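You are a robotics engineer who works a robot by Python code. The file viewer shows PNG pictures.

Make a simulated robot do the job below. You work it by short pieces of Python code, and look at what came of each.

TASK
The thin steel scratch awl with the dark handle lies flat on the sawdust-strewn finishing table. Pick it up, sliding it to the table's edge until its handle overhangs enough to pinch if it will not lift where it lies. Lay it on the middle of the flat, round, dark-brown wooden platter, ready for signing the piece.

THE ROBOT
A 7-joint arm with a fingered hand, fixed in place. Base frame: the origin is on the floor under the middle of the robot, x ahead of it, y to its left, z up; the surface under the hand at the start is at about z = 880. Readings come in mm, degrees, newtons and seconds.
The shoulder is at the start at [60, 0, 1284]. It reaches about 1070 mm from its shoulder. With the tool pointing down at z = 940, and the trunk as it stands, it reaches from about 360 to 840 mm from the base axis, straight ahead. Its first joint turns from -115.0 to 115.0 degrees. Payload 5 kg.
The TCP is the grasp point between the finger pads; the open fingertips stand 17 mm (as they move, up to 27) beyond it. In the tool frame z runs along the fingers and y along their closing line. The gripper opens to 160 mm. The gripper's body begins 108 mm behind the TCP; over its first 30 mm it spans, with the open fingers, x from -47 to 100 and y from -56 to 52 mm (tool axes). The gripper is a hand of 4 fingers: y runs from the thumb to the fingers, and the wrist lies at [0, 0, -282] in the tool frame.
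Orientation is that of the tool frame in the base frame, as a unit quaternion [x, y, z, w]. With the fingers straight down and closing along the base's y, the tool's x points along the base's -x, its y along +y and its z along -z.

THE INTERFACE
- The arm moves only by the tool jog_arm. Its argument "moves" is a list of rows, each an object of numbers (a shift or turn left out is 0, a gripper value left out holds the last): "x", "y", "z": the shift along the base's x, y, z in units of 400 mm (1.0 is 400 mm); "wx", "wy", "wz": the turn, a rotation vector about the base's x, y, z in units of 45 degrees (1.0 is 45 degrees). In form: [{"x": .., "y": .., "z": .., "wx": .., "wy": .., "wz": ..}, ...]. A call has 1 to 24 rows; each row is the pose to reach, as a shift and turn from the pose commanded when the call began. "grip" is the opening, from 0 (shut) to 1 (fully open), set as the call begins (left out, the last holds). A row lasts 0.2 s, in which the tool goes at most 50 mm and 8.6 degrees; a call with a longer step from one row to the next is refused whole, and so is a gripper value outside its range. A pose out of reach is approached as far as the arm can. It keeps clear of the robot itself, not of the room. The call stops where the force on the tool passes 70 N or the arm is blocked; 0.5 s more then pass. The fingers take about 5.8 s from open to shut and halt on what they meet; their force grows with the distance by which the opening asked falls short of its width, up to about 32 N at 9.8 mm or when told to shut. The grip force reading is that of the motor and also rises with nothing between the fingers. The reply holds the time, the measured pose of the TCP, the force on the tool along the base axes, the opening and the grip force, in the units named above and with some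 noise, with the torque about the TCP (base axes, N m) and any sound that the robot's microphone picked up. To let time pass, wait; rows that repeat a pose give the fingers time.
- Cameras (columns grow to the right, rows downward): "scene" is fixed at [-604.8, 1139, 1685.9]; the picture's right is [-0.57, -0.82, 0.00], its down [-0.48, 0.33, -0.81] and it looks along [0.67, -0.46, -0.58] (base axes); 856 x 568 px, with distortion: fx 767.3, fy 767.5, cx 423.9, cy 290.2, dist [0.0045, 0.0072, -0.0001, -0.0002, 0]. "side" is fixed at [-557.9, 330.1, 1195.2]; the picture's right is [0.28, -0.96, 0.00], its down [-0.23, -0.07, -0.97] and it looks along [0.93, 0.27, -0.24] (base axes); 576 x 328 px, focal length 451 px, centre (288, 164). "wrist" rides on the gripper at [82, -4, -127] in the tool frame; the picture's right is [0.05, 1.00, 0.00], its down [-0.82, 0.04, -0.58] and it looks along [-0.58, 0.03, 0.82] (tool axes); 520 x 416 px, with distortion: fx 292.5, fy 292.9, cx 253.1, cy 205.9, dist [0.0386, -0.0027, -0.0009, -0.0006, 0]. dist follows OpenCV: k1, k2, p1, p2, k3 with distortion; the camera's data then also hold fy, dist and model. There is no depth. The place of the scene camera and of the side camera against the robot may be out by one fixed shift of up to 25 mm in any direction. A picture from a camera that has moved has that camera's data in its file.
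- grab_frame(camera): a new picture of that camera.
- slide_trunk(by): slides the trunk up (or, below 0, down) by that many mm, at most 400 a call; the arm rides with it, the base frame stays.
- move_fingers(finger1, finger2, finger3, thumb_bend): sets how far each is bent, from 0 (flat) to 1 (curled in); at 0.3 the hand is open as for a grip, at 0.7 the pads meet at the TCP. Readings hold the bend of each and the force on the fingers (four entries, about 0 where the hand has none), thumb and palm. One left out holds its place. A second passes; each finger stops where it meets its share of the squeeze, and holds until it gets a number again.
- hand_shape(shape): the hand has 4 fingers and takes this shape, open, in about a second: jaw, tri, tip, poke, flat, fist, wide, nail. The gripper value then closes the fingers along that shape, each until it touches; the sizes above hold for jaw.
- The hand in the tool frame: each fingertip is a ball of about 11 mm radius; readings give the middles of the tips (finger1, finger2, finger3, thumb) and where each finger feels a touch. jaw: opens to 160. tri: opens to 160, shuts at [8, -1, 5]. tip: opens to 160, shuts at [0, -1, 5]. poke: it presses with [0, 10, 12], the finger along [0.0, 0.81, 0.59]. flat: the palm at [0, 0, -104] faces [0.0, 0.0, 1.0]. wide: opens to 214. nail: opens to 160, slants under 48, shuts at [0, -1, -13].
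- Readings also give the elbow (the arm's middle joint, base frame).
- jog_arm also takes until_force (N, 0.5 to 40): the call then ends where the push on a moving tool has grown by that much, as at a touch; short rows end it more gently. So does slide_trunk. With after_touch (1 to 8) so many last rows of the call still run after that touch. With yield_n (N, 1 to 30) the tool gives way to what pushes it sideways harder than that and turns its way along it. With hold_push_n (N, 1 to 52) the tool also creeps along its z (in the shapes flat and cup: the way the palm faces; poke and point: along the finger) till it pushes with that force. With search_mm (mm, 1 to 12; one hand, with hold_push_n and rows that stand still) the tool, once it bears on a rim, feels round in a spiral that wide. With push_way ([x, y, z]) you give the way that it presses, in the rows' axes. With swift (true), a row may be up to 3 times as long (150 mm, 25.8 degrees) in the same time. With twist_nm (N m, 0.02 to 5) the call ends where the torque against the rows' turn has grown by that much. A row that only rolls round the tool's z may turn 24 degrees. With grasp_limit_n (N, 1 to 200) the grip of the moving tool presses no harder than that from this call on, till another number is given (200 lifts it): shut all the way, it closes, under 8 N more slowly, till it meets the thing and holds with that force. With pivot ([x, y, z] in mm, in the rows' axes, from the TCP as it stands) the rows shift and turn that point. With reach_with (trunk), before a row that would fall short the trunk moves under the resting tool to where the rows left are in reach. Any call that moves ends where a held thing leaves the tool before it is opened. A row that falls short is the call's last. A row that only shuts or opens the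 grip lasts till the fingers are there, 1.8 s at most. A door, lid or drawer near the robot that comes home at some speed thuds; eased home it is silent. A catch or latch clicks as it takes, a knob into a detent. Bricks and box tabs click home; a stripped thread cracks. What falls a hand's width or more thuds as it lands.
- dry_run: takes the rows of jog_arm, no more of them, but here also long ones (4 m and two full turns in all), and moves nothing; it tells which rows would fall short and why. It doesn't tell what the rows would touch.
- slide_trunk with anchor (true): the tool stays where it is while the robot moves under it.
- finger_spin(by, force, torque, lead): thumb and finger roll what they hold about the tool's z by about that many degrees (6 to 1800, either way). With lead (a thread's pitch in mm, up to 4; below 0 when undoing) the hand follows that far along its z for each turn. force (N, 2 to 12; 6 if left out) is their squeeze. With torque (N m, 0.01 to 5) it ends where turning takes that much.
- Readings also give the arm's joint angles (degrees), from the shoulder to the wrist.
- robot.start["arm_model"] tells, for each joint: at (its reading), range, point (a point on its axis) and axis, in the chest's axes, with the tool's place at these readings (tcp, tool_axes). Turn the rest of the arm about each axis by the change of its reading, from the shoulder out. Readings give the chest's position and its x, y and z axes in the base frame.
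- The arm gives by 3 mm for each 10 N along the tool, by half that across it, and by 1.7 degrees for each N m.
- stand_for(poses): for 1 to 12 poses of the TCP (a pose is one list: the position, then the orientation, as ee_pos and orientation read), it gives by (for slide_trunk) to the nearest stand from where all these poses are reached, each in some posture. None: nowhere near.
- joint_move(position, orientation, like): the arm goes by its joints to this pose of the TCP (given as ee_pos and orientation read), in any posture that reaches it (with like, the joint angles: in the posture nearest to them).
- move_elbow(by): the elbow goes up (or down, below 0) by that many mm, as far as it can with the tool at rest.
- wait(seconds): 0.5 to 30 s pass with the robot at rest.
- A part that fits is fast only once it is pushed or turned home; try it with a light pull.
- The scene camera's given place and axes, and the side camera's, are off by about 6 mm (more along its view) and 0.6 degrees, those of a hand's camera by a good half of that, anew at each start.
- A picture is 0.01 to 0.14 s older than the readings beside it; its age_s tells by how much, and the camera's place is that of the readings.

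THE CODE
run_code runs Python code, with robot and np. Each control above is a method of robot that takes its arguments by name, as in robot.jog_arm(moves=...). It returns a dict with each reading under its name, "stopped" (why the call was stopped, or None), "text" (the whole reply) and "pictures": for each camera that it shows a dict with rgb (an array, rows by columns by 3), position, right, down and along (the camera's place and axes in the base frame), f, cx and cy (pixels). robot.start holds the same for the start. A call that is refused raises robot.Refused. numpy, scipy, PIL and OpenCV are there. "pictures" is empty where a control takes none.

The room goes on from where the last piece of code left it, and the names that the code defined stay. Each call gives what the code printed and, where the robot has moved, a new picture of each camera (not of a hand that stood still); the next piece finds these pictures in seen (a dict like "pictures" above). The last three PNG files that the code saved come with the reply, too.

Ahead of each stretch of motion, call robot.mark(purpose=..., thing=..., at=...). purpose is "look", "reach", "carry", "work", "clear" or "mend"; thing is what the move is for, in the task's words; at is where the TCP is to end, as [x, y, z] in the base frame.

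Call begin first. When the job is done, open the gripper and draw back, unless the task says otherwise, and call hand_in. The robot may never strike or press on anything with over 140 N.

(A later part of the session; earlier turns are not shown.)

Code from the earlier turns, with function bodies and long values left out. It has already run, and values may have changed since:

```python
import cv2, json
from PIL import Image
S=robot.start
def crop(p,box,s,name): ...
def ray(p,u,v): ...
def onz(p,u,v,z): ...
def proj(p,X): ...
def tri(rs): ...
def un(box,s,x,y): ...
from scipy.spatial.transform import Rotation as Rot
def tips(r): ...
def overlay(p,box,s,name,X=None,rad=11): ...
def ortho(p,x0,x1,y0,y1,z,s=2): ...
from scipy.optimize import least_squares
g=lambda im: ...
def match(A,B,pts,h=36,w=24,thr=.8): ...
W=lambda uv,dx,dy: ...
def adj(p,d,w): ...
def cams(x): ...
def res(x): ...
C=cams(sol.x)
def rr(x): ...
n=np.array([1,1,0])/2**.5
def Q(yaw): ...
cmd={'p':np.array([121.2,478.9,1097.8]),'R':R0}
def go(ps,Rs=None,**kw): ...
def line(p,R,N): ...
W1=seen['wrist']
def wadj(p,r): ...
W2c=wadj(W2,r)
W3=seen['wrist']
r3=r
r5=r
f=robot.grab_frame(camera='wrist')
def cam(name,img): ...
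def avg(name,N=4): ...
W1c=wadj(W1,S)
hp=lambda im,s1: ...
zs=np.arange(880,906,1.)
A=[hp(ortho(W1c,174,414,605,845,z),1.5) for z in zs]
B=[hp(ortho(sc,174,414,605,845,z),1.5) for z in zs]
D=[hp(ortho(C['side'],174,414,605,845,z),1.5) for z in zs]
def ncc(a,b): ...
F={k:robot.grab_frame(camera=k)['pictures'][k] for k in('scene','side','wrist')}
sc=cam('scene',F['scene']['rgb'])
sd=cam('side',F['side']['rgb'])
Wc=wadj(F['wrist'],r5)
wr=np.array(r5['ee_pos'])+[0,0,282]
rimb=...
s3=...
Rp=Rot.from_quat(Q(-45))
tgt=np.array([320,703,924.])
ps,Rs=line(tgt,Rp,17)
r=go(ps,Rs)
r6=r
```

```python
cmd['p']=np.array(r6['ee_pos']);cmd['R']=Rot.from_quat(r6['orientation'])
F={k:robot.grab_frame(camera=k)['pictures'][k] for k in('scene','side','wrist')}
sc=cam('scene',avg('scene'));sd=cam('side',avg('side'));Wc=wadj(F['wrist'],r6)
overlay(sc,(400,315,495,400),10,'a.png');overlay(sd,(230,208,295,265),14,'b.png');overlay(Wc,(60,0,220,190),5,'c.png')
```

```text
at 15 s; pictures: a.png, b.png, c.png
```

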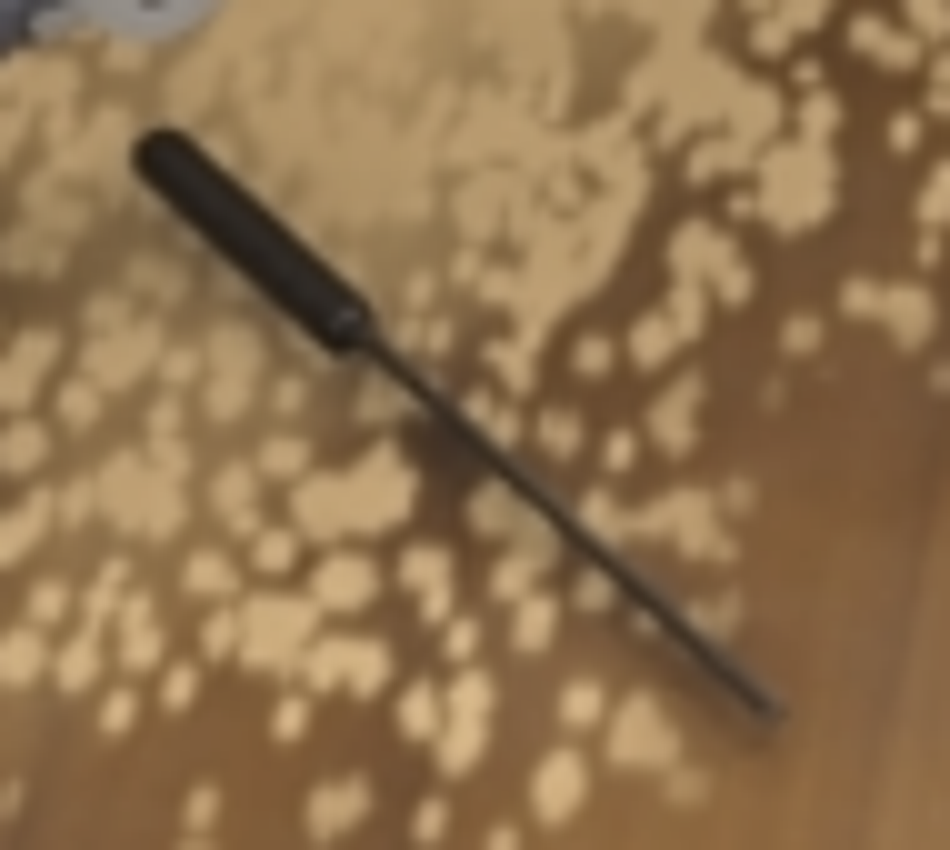

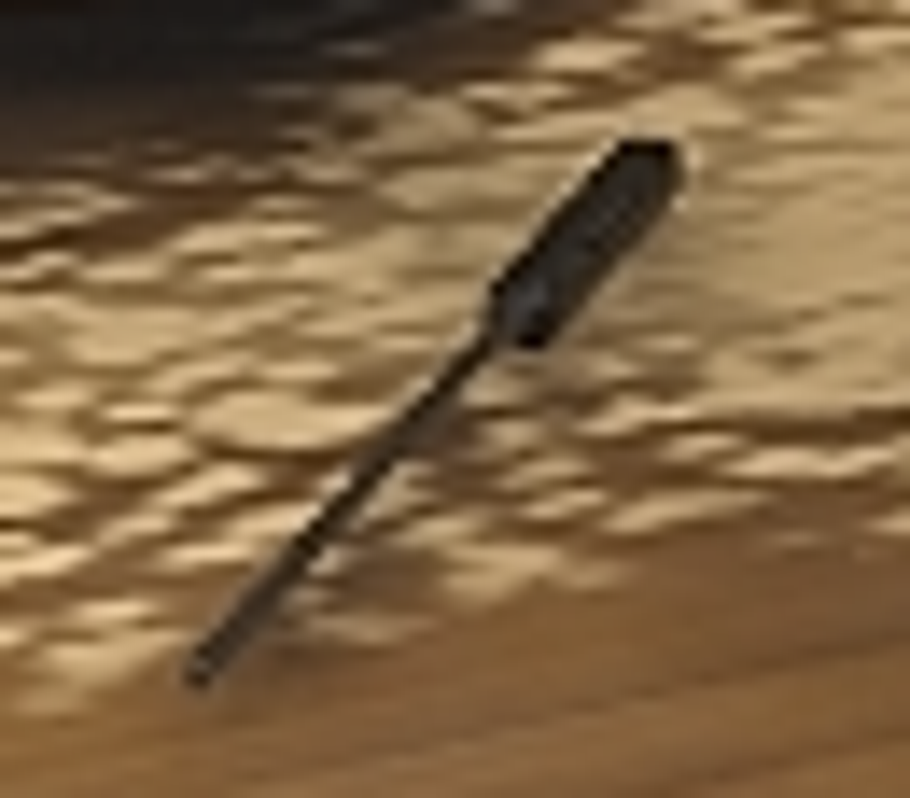

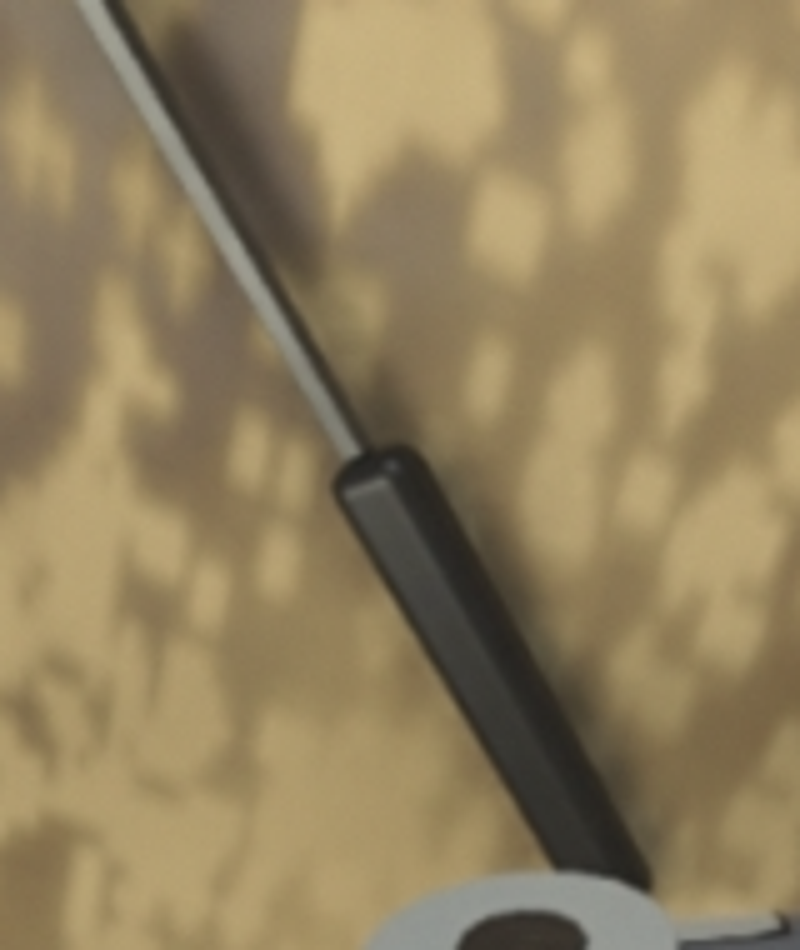

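```python
from scipy.ndimage import map_coordinates
bt=tri([ray(sc,*un((400,315),10,155,152)),ray(sd,*un((230,208),14,652,168))]);print(bt)
nk=tri([ray(sc,*un((400,315),10,352,330)),ray(sd,*un((230,208),14,518,320)),ray(Wc,*un((60,0),5,372,462))]);print(nk)
tp=tri([ray(sc,*un((400,315),10,775,715)),ray(sd,*un((230,208),14,197,678))]);print(tp)
def edges(p,A,B,ts,hw):
    # silhouette edges across the dark handle
    G=g(p['rgb']);out=[]
    for t in ts:
        X=A+(B-A)*t;c_=proj(p,X)[0];d=proj(p,B)[0]-proj(p,A)[0];d/=np.linalg.norm(d);nn=np.array([-d[1],d[0]])
        sc_=p['f']/((X-p['position'])@p['along'])
        s=np.arange(-hw*sc_,hw*sc_,.1)
        pr=map_coordinates(G,[c_[1]+s*nn[1],c_[0]+s*nn[0]],order=3);gr=np.gradient(pr)
        L=s<-2*sc_;Rr=s>2*sc_
        out.append((c_+nn*s[L][np.argmin(gr[L])],c_+nn*s[Rr][np.argmax(gr[Rr])]))
    return out
def sect(p,A,B,ts=np.linspace(.2,.8,13),hw=8):
    ax=(B-A)/np.linalg.norm(B-A);yy=np.cross([0,0,1],ax);yy/=np.linalg.norm(yy);zz=np.cross(ax,yy)
    vals=[]
    for e in edges(p,A,B,ts,hw):
        v=[]
        for uv in e:
            o,d=ray(p,*uv);m=np.cross(ax,d);m/=np.linalg.norm(m);v.append((o-A)@m)
        vals.append(v)
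    v=np.median(vals,0)
    return 'normal(y,z)=(%.2f,%.2f) edges %s width %.2f'%(m@yy,m@zz,v,abs(v[0]-v[1]))
for nm,p in(('wrist',Wc),('scene',sc),('side',sd)): print('now',nm,sect(p,nk[0],bt[0]))
A0,B0=np.array([63,553,885.]),np.array([120.5,552,885.5])
for nm,p in(('w0',C['wrist']),('w2',W2c),('scene',C['scene']),('side',C['side'])): print('before',nm,sect(p,A0,B0))
```

```text
(array([192.9, 575.4, 884.6]), [np.float64(0.1), np.float64(0.1)])
(array([136. , 575.4, 885.3]), [np.float64(0.4), np.float64(0.3), np.float64(0.3)])
(array([ 25.5, 575.8, 886.3]), [np.float64(0.2), np.float64(0.2)])
now wrist normal(y,z)=(0.89,-0.45) edges [ 4.7 -6. ] width 10.69
now scene normal(y,z)=(0.81,-0.59) edges [ 5.4 -5.2] width 10.61
now side normal(y,z)=(0.79,0.62) edges [ 5.6 -5.2] width 10.83
before w0 normal(y,z)=(0.98,0.21) edges [ 4.8 -5.6] width 10.38
before w2 normal(y,z)=(1.00,-0.02) edges [ 5.2 -4.7] width 9.95
before scene normal(y,z)=(0.81,-0.58) edges [ 4.9 -5.6] width 10.51
before side normal(y,z)=(0.82,0.58) edges [ 4.8 -6. ] width 10.79
at 15 s; pictures: none, as the robot has not moved
```

```python
robot.mark(purpose='mend',thing='scratch awl',at=[164,576,897])
Rg=Rot.from_quat(Q(-0.2))
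r=go(*line([163.5,576.2,945],Rg,7),grip=0.3)
r=robot.hand_shape(shape='jaw');print(r['text'])
r=go(*line([163.5,576.2,914],Rg,24),grip=17/160);r7=r
F={k:robot.grab_frame(camera=k)['pictures'][k] for k in('side','wrist')}
sd=cam('side',F['side']['rgb']);Wc=wadj(F['wrist'],r7)
print(tips(r7))
overlay(Wc,(170,70,340,260),5,'a.png',tips(r7));overlay(sd,(225,175,325,265),10,'b.png')
```

```text
clock: 16.5
ee_pos: [165.0, 576.1, 946.5]
orientation: [0.003, 1.0, 0.002, 0.0]
force: [0.3, -0.5, 1.0]
wrist_torque: [0.02, 0.03, 0.03]
opening: 48.7
finger_force: 0.0
shape: nail
bend: [0.01, 0.62, 0.02, 0.45]
finger forces: [0.0, 0.0, 0.2, 0.1, 0.0, 0.0]
fingertips: [[30.5, 124.1, -14.6], [0.4, 33.9, -11.3], [-29.9, 123.6, -15.5], [-0.2, -37.6, -13.9]]
joint angles: [-76.6, 47.7, 4.1, 94.8, -16.1, 43.5, -17.7]
elbow: [128.9, 305.6, 1514.2]
joints allow a turn about the tool's z of: [160.0, -180.0]
trunk travel left (down, up): [-893.0, 97.0]
chest position: [1.2, 0.3, 1283.2]
chest axes: [[1.0, 0.0, -0.0002], [0.0, 1.0, -0.0003], [0.0002, 0.0003, 1.0]]
clock: 17.4
ee_pos: [164.7, 576.4, 946.3]
orientation: [0.004, 1.0, 0.001, 0.0]
force: [-0.1, 0.4, 0.3]
wrist_torque: [-0.01, 0.04, -0.02]
opening: 156.1
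finger_force: 0.1
shape: jaw
bend: [0.3, 0.32, 0.29, 0.32]
finger forces: [0.0, 0.0, 0.0, 0.1, 0.0, 0.0]
fingertips: [[30.0, 90.1, 7.0], [0.4, 87.8, 7.3], [-30.3, 91.5, 5.6], [-0.9, -88.8, 5.1]]
joint angles: [-76.6, 47.8, 4.1, 94.6, -16.1, 43.8, -17.8]
elbow: [128.9, 305.6, 1514.2]
trunk travel left (down, up): [-893.0, 97.0]
chest position: [0.9, 0.4, 1283.2]
chest axes: [[1.0, 0.0, 0.0], [0.0, 1.0, -0.0003], [0.0, 0.0003, 1.0]]
clock: 24.9
ee_pos: [165.1, 575.5, 916.0]
orientation: [0.004, 1.0, 0.001, 0.0]
force: [0.2, -0.7, 0.4]
wrist_torque: [-0.02, 0.02, -0.01]
opening: 18.4
finger_force: 0.0
shape: jaw
bend: [0.66, 0.66, 0.66, 0.65]
finger forces: [0.1, 0.0, 0.0, 0.0, 0.0, 0.0]
fingertips: [[30.3, 18.6, 6.6], [0.4, 19.5, 5.5], [-29.9, 19.4, 5.9], [0.4, -21.6, 4.6]]
joint angles: [-76.7, 51.2, 4.0, 93.9, -15.7, 40.7, -16.5]
elbow: [132.2, 319.6, 1494.7]
joints allow a turn about the tool's z of: [170.0, -180.0]
trunk travel left (down, up): [-893.0, 97.0]
chest position: [0.9, 0.4, 1283.2]
chest axes: [[1.0, 0.0, 0.0], [0.0, 1.0, -0.0003], [0.0, 0.0003, 1.0]]
[[134.9 594.4 909.4]
 [164.9 595.  910.5]
 [195.2 594.7 910.1]
 [164.5 553.9 911.4]]
at 25 s; pictures: scene, wrist, side, a.png, b.png
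```

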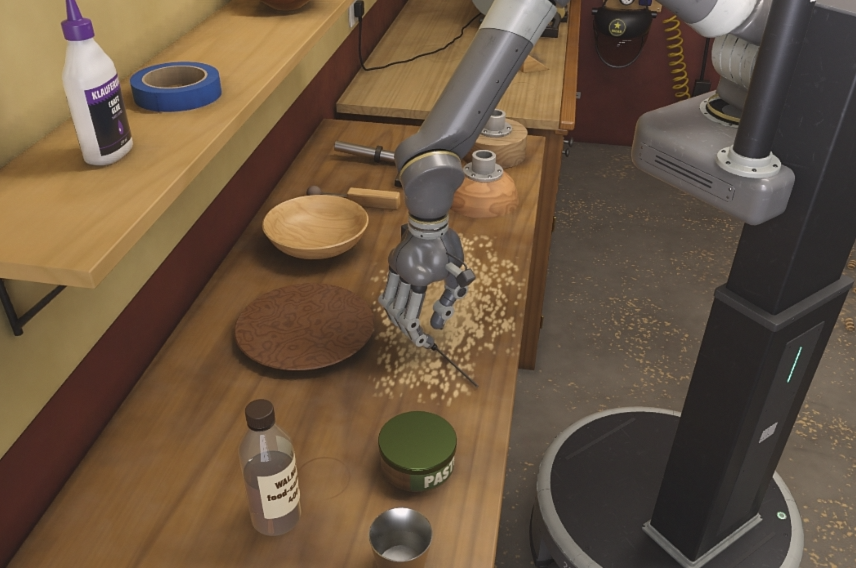

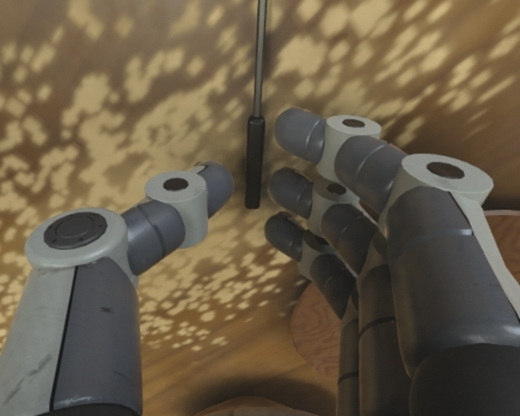

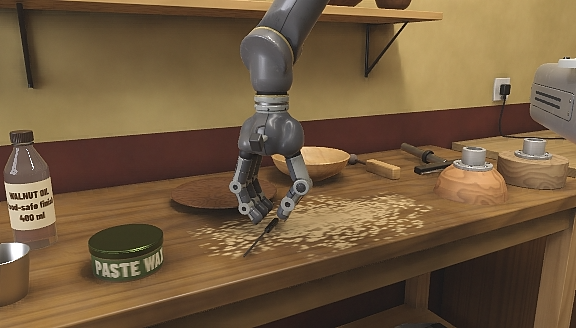

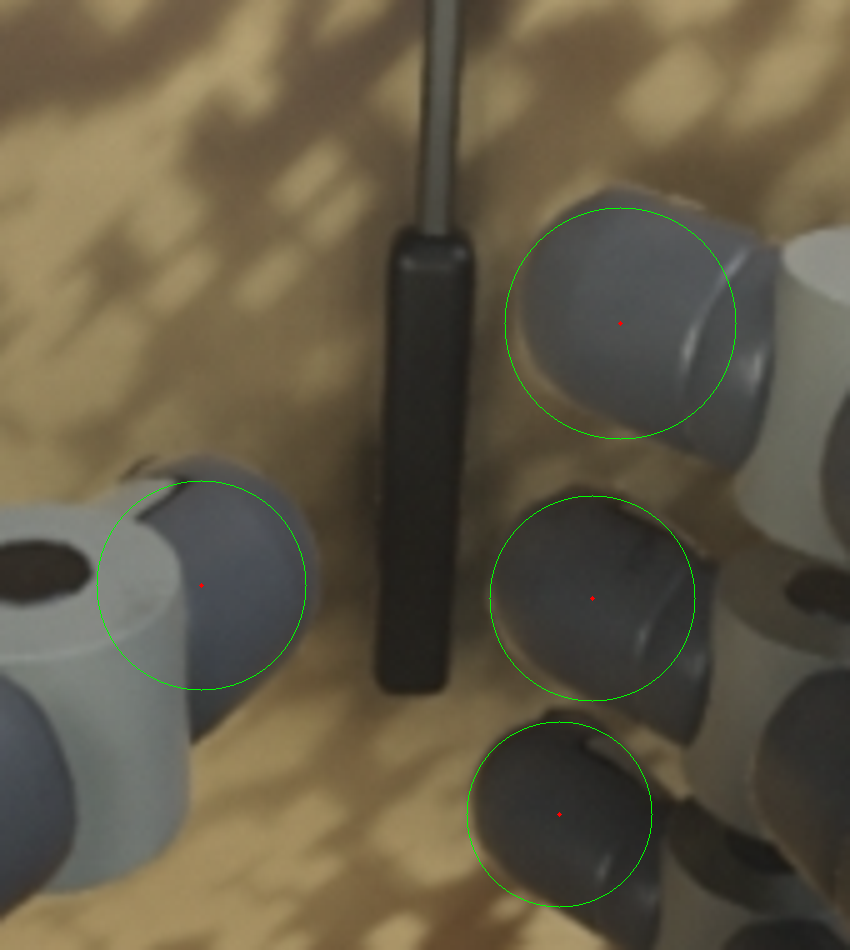

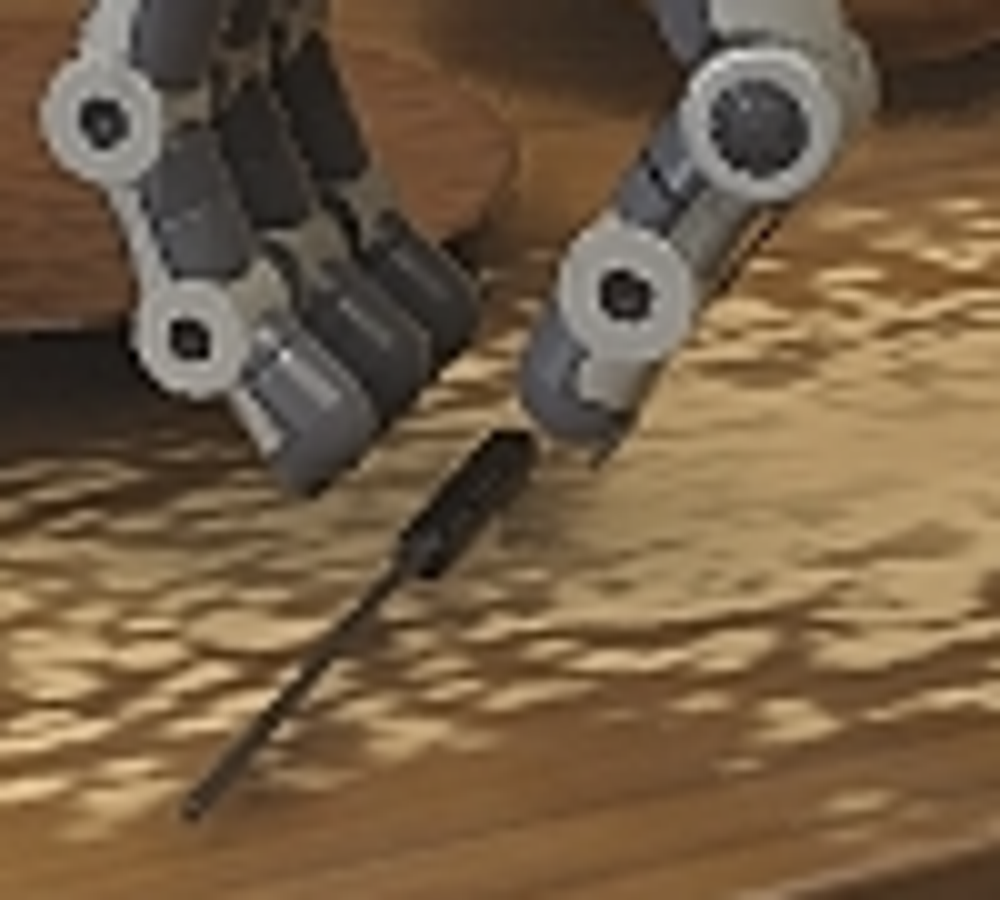

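```python
a_=onz(Wc,*un((170,70),5,433,238),885);b_=onz(Wc,*un((170,70),5,411,692),888.5);print(a_,b_)
mid=(a_+b_)/2
off=np.array([mid[0]-1.3-164.8,mid[1]-575.3,0]);print(off)
assert np.abs(off).max()<3
base=cmd['p']+off
r=go([[base[0],base[1],z] for z in (909.5,905,901.5,899,897.5,896.5,895.5,894.5,893.5,892.5,891.5,890.5)],until_force=4)
```

```text
[135.9 576.9 885. ] [193.8 576.9 888.5]
[-1.3  1.6  0. ]
clock: 26.9
ee_pos: [161.8, 578.2, 898.2]
orientation: [0.004, 1.0, 0.001, 0.0]
force: [0.7, 0.3, 0.2]
wrist_torque: [-0.04, -0.05, 0.02]
opening: 18.4
finger_force: 0.0
shape: jaw
bend: [0.66, 0.66, 0.66, 0.65]
finger forces: [0.0, 0.1, 0.1, 0.1, 1.0, 0.0]
fingertips: [[30.3, 18.6, 6.6], [0.4, 19.5, 5.5], [-29.9, 19.4, 5.9], [0.4, -21.6, 4.6]]
touch: [-, -, -, [-1.6, -23.8, 18.6]]
joint angles: [-77.0, 53.2, 3.9, 93.0, -15.6, 39.4, -15.8]
elbow: [131.6, 323.5, 1486.2]
joints allow a turn about the tool's z of: [170.0, -180.0]
trunk travel left (down, up): [-893.0, 97.0]
chest position: [0.9, 0.3, 1283.2]
chest axes: [[1.0, 0.0, 0.0], [0.0, 1.0, -0.0002], [0.0, 0.0002, 1.0]]
stopped in row 7: the force on the tool changed by as much as was asked; the commanded pose now lies on the row's line, as far along as the tool got
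at 27 s; pictures: scene, wrist, side
```

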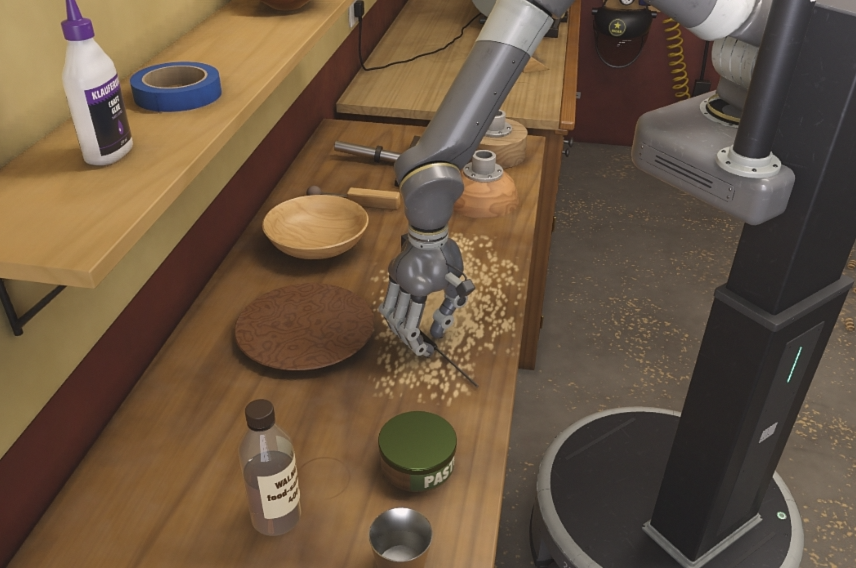

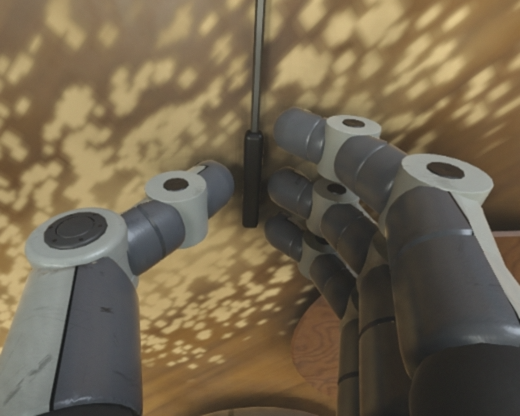

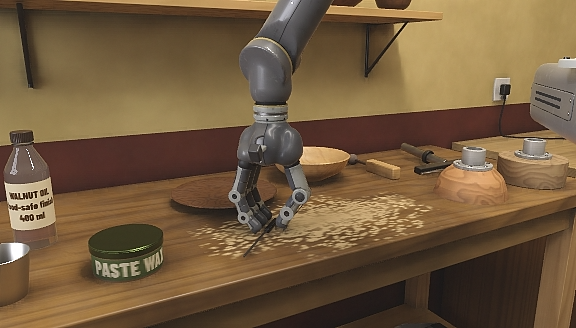

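```python
r8=r
r=go([cmd['p']+[0,0,-1]]*7,grip=0,grasp_limit_n=5,hold_push_n=4);r9=r
def look(r,sbox):
    F={k:robot.grab_frame(camera=k)['pictures'][k] for k in('side','wrist')}
    sd=cam('side',F['side']['rgb']);Wc=wadj(F['wrist'],r)
    overlay(Wc,(170,90,340,270),5,'a.png');overlay(sd,sbox,10,'b.png');return sd,Wc
sd,W9=look(r,(225,180,325,270))
```

```text
clock: 28.4
ee_pos: [162.3, 578.1, 898.6]
orientation: [0.004, 1.0, 0.001, 0.0]
force: [0.4, -0.4, 3.2]
mean force: [0.08, -0.82, 3.77]
wrist_torque: [0.01, -0.03, 0.0]
opening: 3.8
finger_force: 4.7
shape: jaw
bend: [0.7, 0.7, 0.7, 0.69]
finger forces: [2.1, 0.9, 2.0, 0.0, 5.5, 0.0]
fingertips: [[29.8, 10.8, 7.1], [0.1, 12.0, 6.6], [-30.4, 10.7, 6.1], [-0.4, -15.0, 3.7]]
touch: [[26.1, 3.4, 10.1], [0.1, 3.0, 10.1], [-30.0, 2.9, 9.8], [-0.5, -6.9, 11.0]]
joint angles: [-76.9, 53.2, 4.0, 93.0, -15.6, 39.4, -15.9]
elbow: [135.4, 325.8, 1484.0]
joints allow a turn about the tool's z of: [170.0, -180.0]
trunk travel left (down, up): [-893.0, 97.0]
chest position: [0.9, 0.1, 1283.2]
chest axes: [[1.0, 0.0, 0.0], [0.0, 1.0, 0.0], [0.0, 0.0, 1.0]]
at 28 s; pictures: scene, wrist, side, a.png, b.png
```

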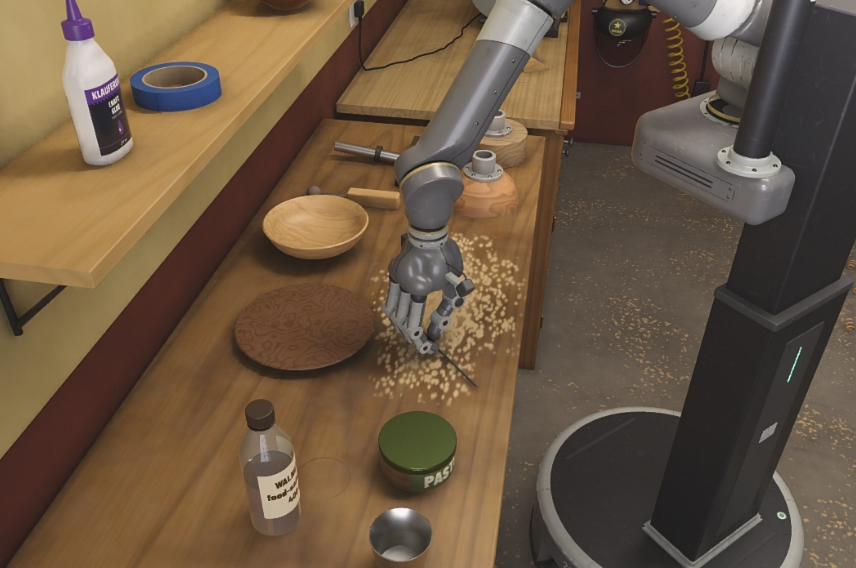

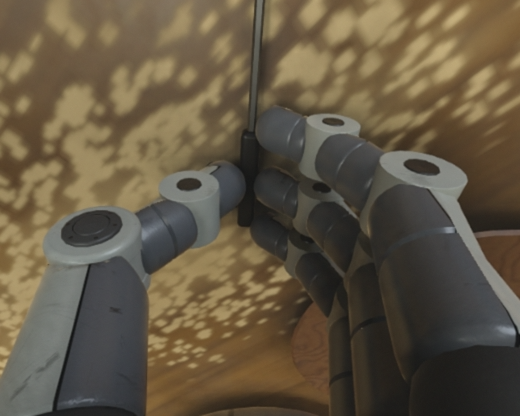

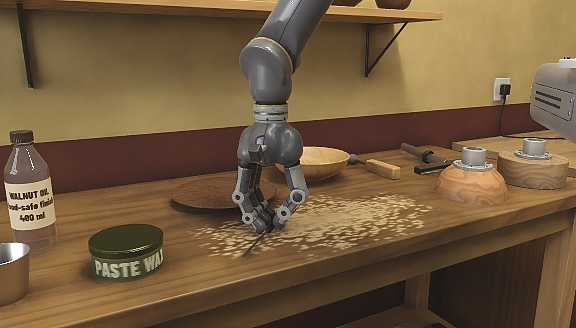

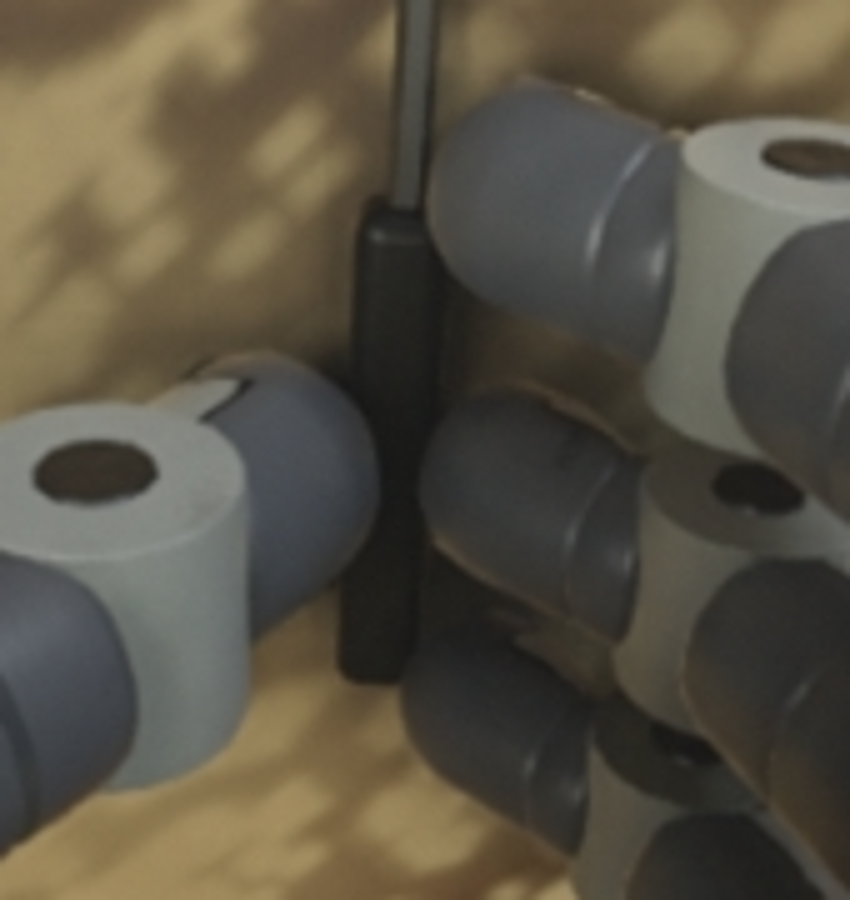

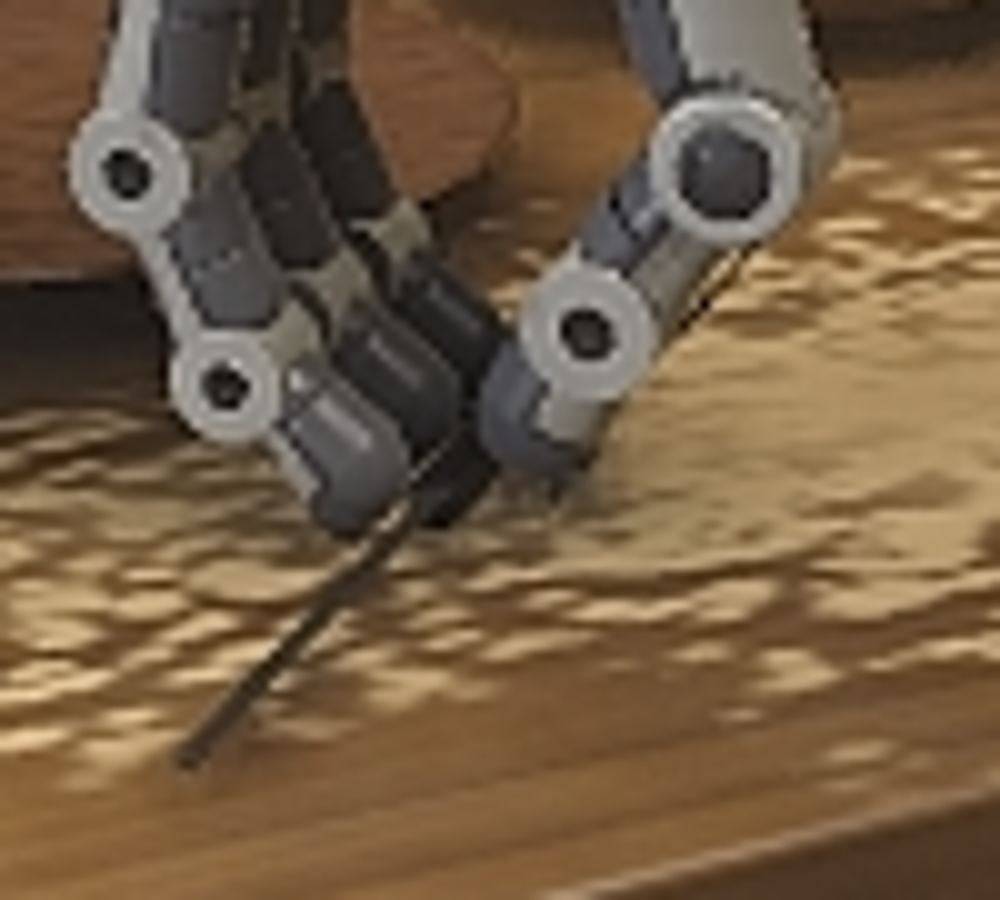

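```python
robot.mark(purpose='carry',thing='scratch awl',at=[162,578,906])
p=cmd['p'].copy()
r=go([p+[0,0,d] for d in (1.5,3,4.5,6,7.5,8.5)]);r10=r
sd,W10=look(r,(225,180,325,270))
```

```text
clock: 30.0
ee_pos: [161.7, 576.6, 906.3]
orientation: [0.004, 1.0, 0.001, 0.0]
force: [-0.5, -0.2, 0.5]
wrist_torque: [0.02, 0.03, 0.01]
opening: 0.0
finger_force: 5.2
shape: jaw
bend: [0.71, 0.7, 0.71, 0.71]
finger forces: [0.1, 0.1, 0.0, 0.0, 0.0, 0.0]
fingertips: [[30.8, 7.0, 6.0], [-0.1, 11.2, 6.0], [-30.2, 6.6, 5.5], [0.4, -9.1, 2.7]]
joint angles: [-76.9, 52.4, 4.0, 93.3, -15.7, 39.9, -16.0]
elbow: [131.7, 322.9, 1486.9]
joints allow a turn about the tool's z of: [170.0, -180.0]
trunk travel left (down, up): [-893.0, 97.0]
chest position: [0.9, 0.4, 1283.2]
chest axes: [[1.0, 0.0, 0.0], [0.0, 1.0, -0.0003], [0.0, 0.0003, 1.0]]
stopped in row 6: the held thing left the tool; the commanded pose is now the measured one
at 30 s; pictures: scene, wrist, side, a.png, b.png
```

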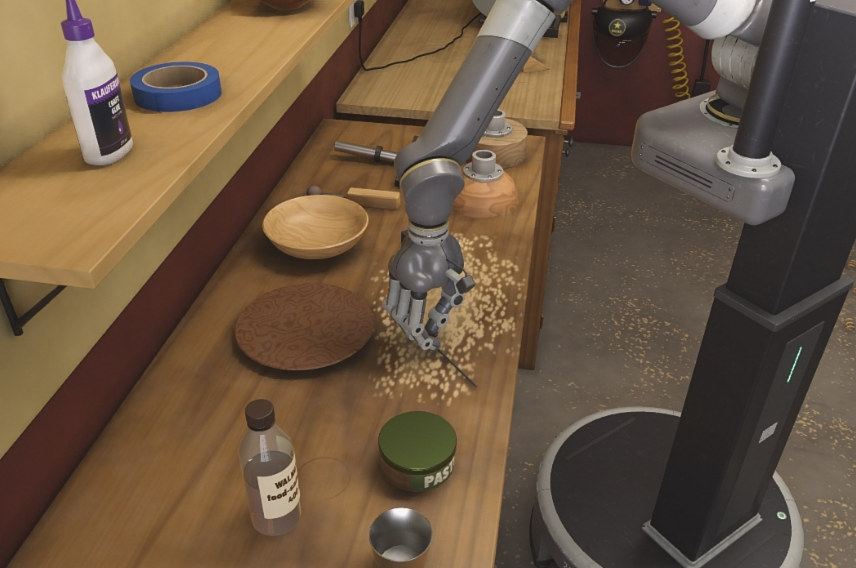

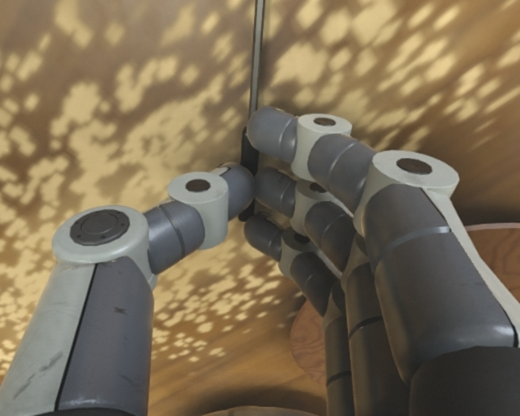

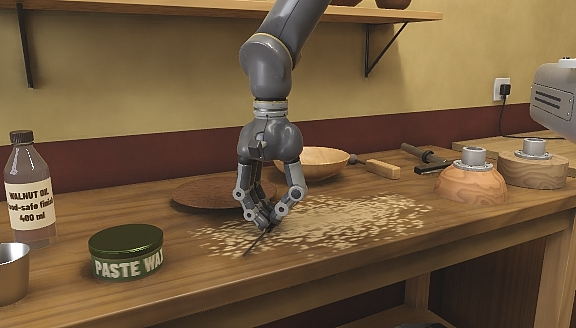

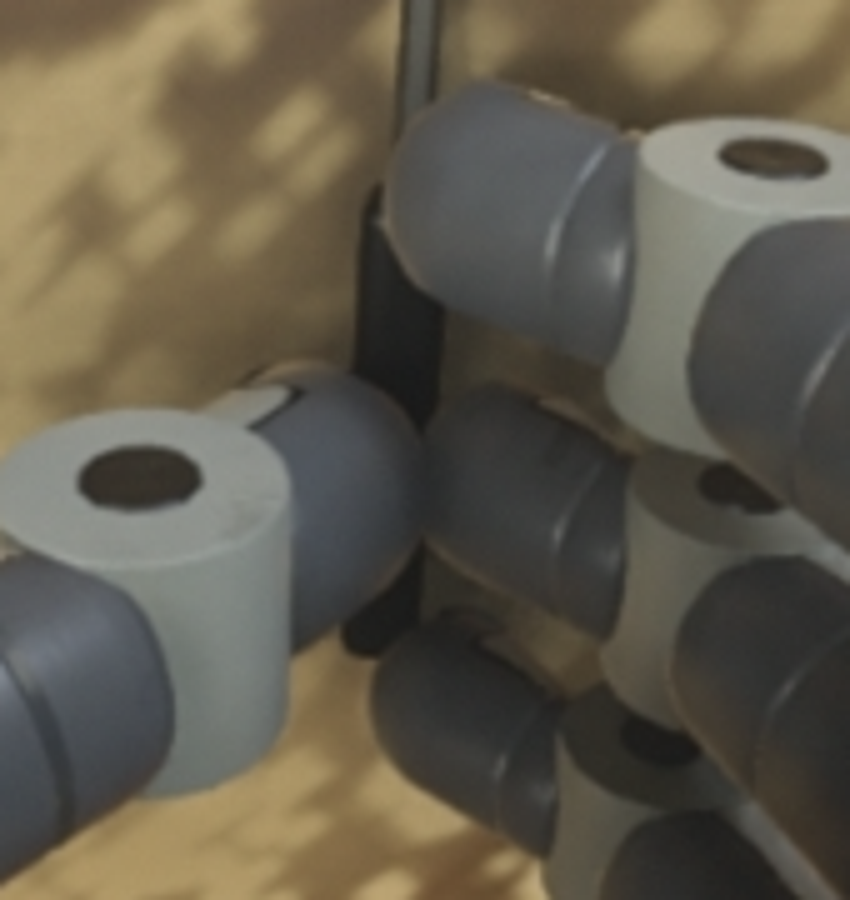

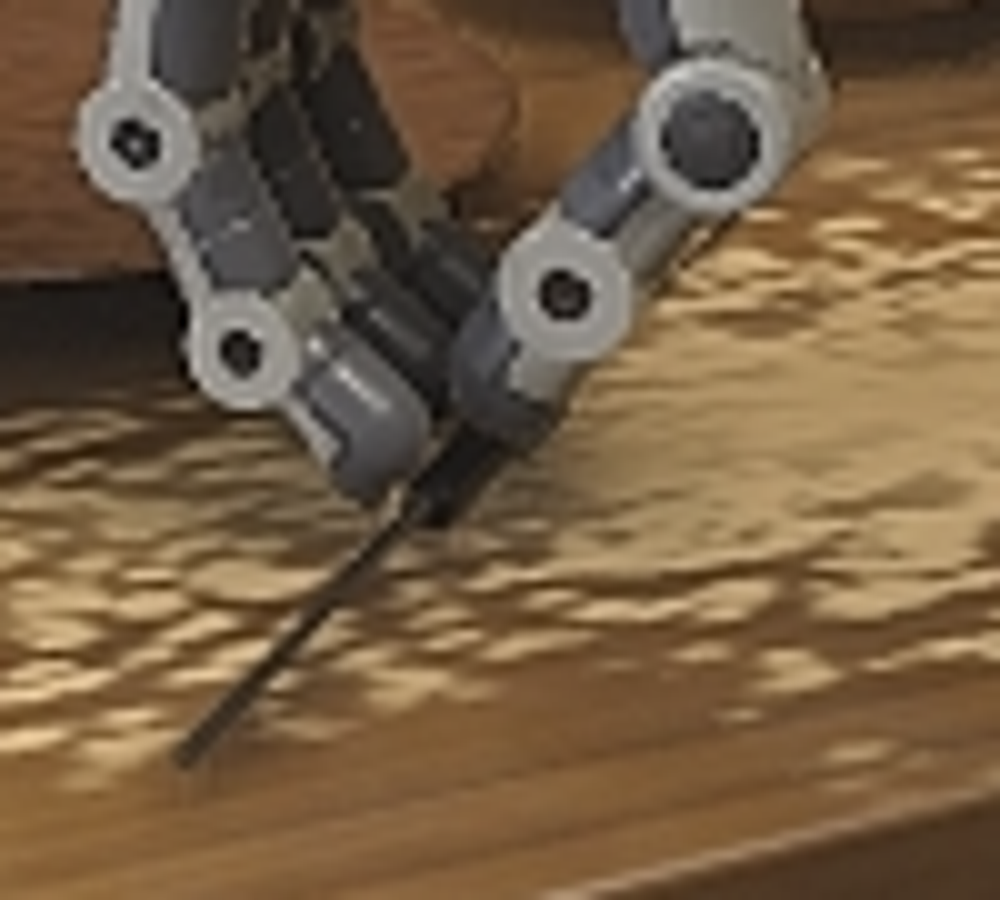

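```python
cmd['p']=np.array(r10['ee_pos']);cmd['R']=Rot.from_quat(r10['orientation'])
W3c=wadj(W3,r3)
sc=cam('scene',avg('scene'))
def ortho_e(p,z=880,s=4,t0=230,t1=430,n0=340,n1=400):
    tt=np.array([-1,1,0])/2**.5
    Tt,Nn=np.meshgrid(np.arange(t0,t1,1/s),np.arange(n0,n1,1/s))
    X=Tt.ravel()[:,None]*tt+Nn.ravel()[:,None]*n+[0,0,z]
    uv=proj(p,X).reshape(*Tt.shape,2).astype(np.float32)
    im=cv2.remap(p['rgb'],uv[...,0],uv[...,1],cv2.INTER_CUBIC)
    for k in (360,365,370): im[(k-n0)*s,::12]=(0,255,0)
    return im
Image.fromarray(np.vstack([ortho_e(W3c),ortho_e(W2c),ortho_e(C['wrist'],881),ortho_e(sc,881.3),ortho_e(C['side'],881.3)])).save('a.png')
print(onz(W10,*un((170,90),5,412,2),884.5),onz(W10,*un((170,90),5,378,658),888.5))
E=np.array([50,465,899.2])
d=(E-cmd['p'])/400
print(robot.dry_run(moves=[dict(x=d[0]*k,y=d[1]*k,z=d[2],wz=-3*k) for k in np.linspace(.1,1,10)]+[dict(x=(245-161.7)/400,y=(676-576.6)/400,z=.07,wz=-3)])['text'])
```

```text
[119.  575.3 884.5] [196.6 574.4 888.5]
every row is in reach
fingertips at the last pose, as now bent (base frame): [[272.0, 692.0, 928.0], [253.0, 668.0, 928.0], [229.0, 650.0, 929.0], [238.0, 683.0, 931.0]]
at 30 s; pictures: scene, wrist, side, a.png
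```

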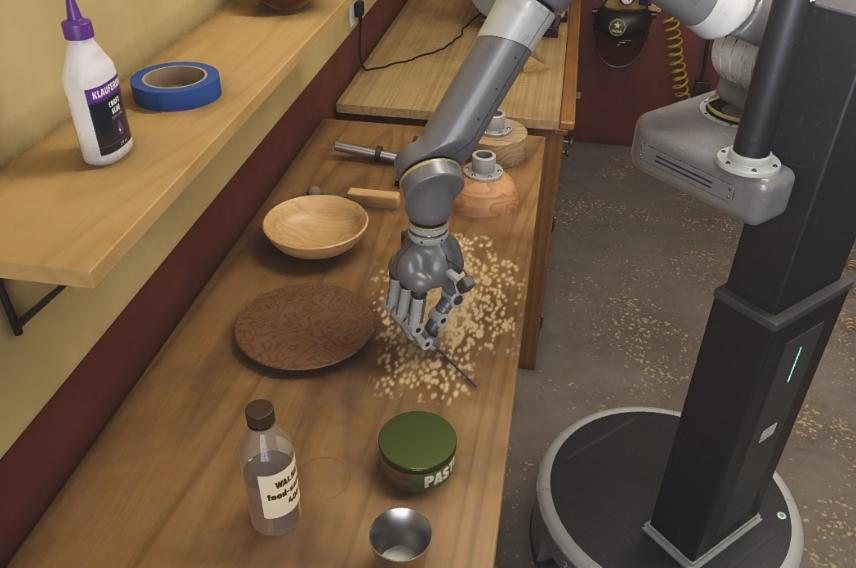

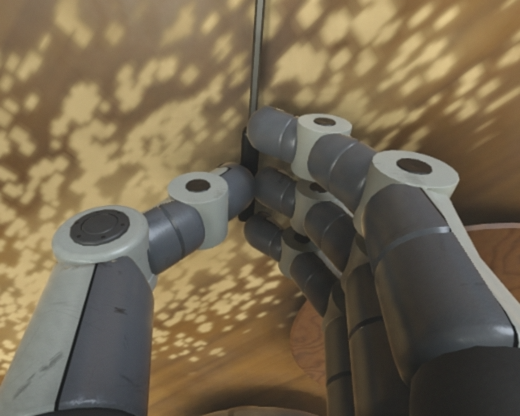

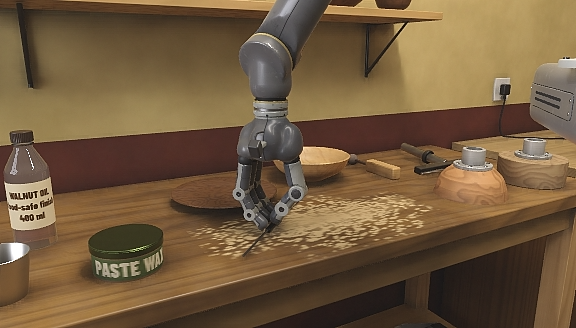

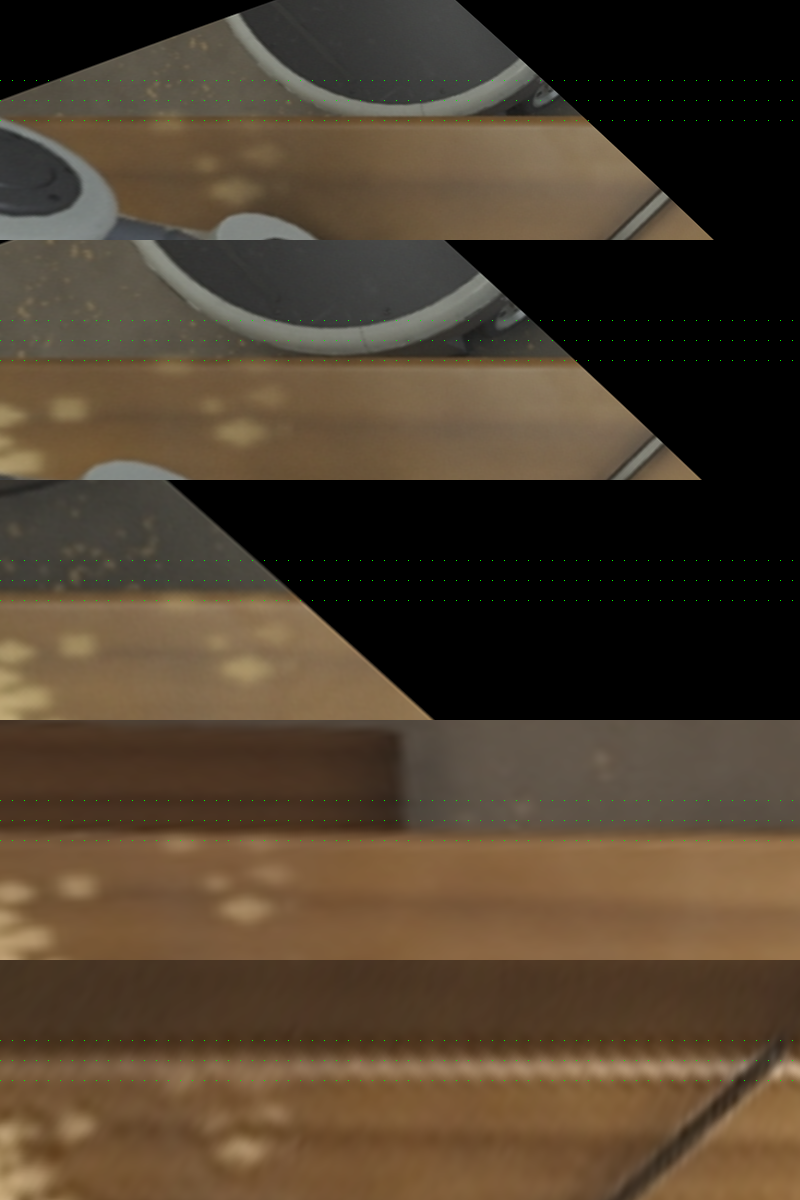

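```python
robot.mark(purpose='reach',thing='scratch awl',at=[163,577,899])
r=go([[162.3,576.6,906.3],[162.9,576.6,905.5],[163.2,576.6,903.5],[163.2,576.6,901],[163.2,576.6,899.3]],grip=14/160)
r=go([cmd['p']],grip=3.5/160,grasp_limit_n=3);r11=r
sd,W11=look(r,(225,180,325,270))
```

```text
clock: 32.0
ee_pos: [164.4, 575.4, 898.4]
orientation: [0.004, 1.0, 0.001, 0.0]
force: [0.9, -0.1, -0.1]
wrist_torque: [0.02, 0.04, -0.01]
opening: 14.2
finger_force: 0.1
shape: jaw
bend: [0.67, 0.67, 0.66, 0.66]
finger forces: [0.1, 0.1, 0.1, 0.1, 0.0, 0.0]
fingertips: [[29.5, 16.3, 7.1], [-0.1, 18.3, 5.5], [-29.7, 18.2, 6.0], [0.4, -18.8, 3.5]]
joint angles: [-76.7, 53.1, 4.0, 93.1, -15.7, 39.3, -16.0]
elbow: [134.5, 323.9, 1483.4]
joints allow a turn about the tool's z of: [170.0, -180.0]
trunk travel left (down, up): [-893.0, 97.0]
chest position: [0.9, 0.4, 1283.2]
chest axes: [[1.0, 0.0, 0.0], [0.0, 1.0, -0.0003], [0.0, 0.0003, 1.0]]
clock: 33.1
ee_pos: [164.5, 575.6, 898.5]
orientation: [0.004, 1.0, 0.001, 0.0]
force: [-0.1, -0.1, 1.5]
mean force: [0.0, -0.01, 0.92]
wrist_torque: [0.0, 0.01, 0.01]
opening: 5.5
finger_force: 3.4
shape: jaw
bend: [0.69, 0.69, 0.69, 0.68]
finger forces: [1.1, 0.2, 1.0, 0.1, 2.8, 0.0]
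fingertips: [[30.1, 11.6, 5.9], [-0.1, 13.2, 6.5], [-30.0, 12.2, 5.8], [-0.1, -15.8, 4.5]]
touch: [[27.9, 3.3, 10.3], -, [-30.1, 4.5, 9.8], [-1.3, -7.6, 11.6]]
joint angles: [-76.7, 53.2, 4.0, 93.0, -15.7, 39.4, -16.0]
elbow: [134.5, 323.9, 1483.4]
joints allow a turn about the tool's z of: [170.0, -180.0]
trunk travel left (down, up): [-893.0, 97.0]
chest position: [0.9, 0.3, 1283.2]
chest axes: [[1.0, 0.0, 0.0], [0.0, 1.0, -0.0002], [0.0, 0.0002, 1.0]]
at 33 s; pictures: scene, wrist, side, a.png, b.png
```

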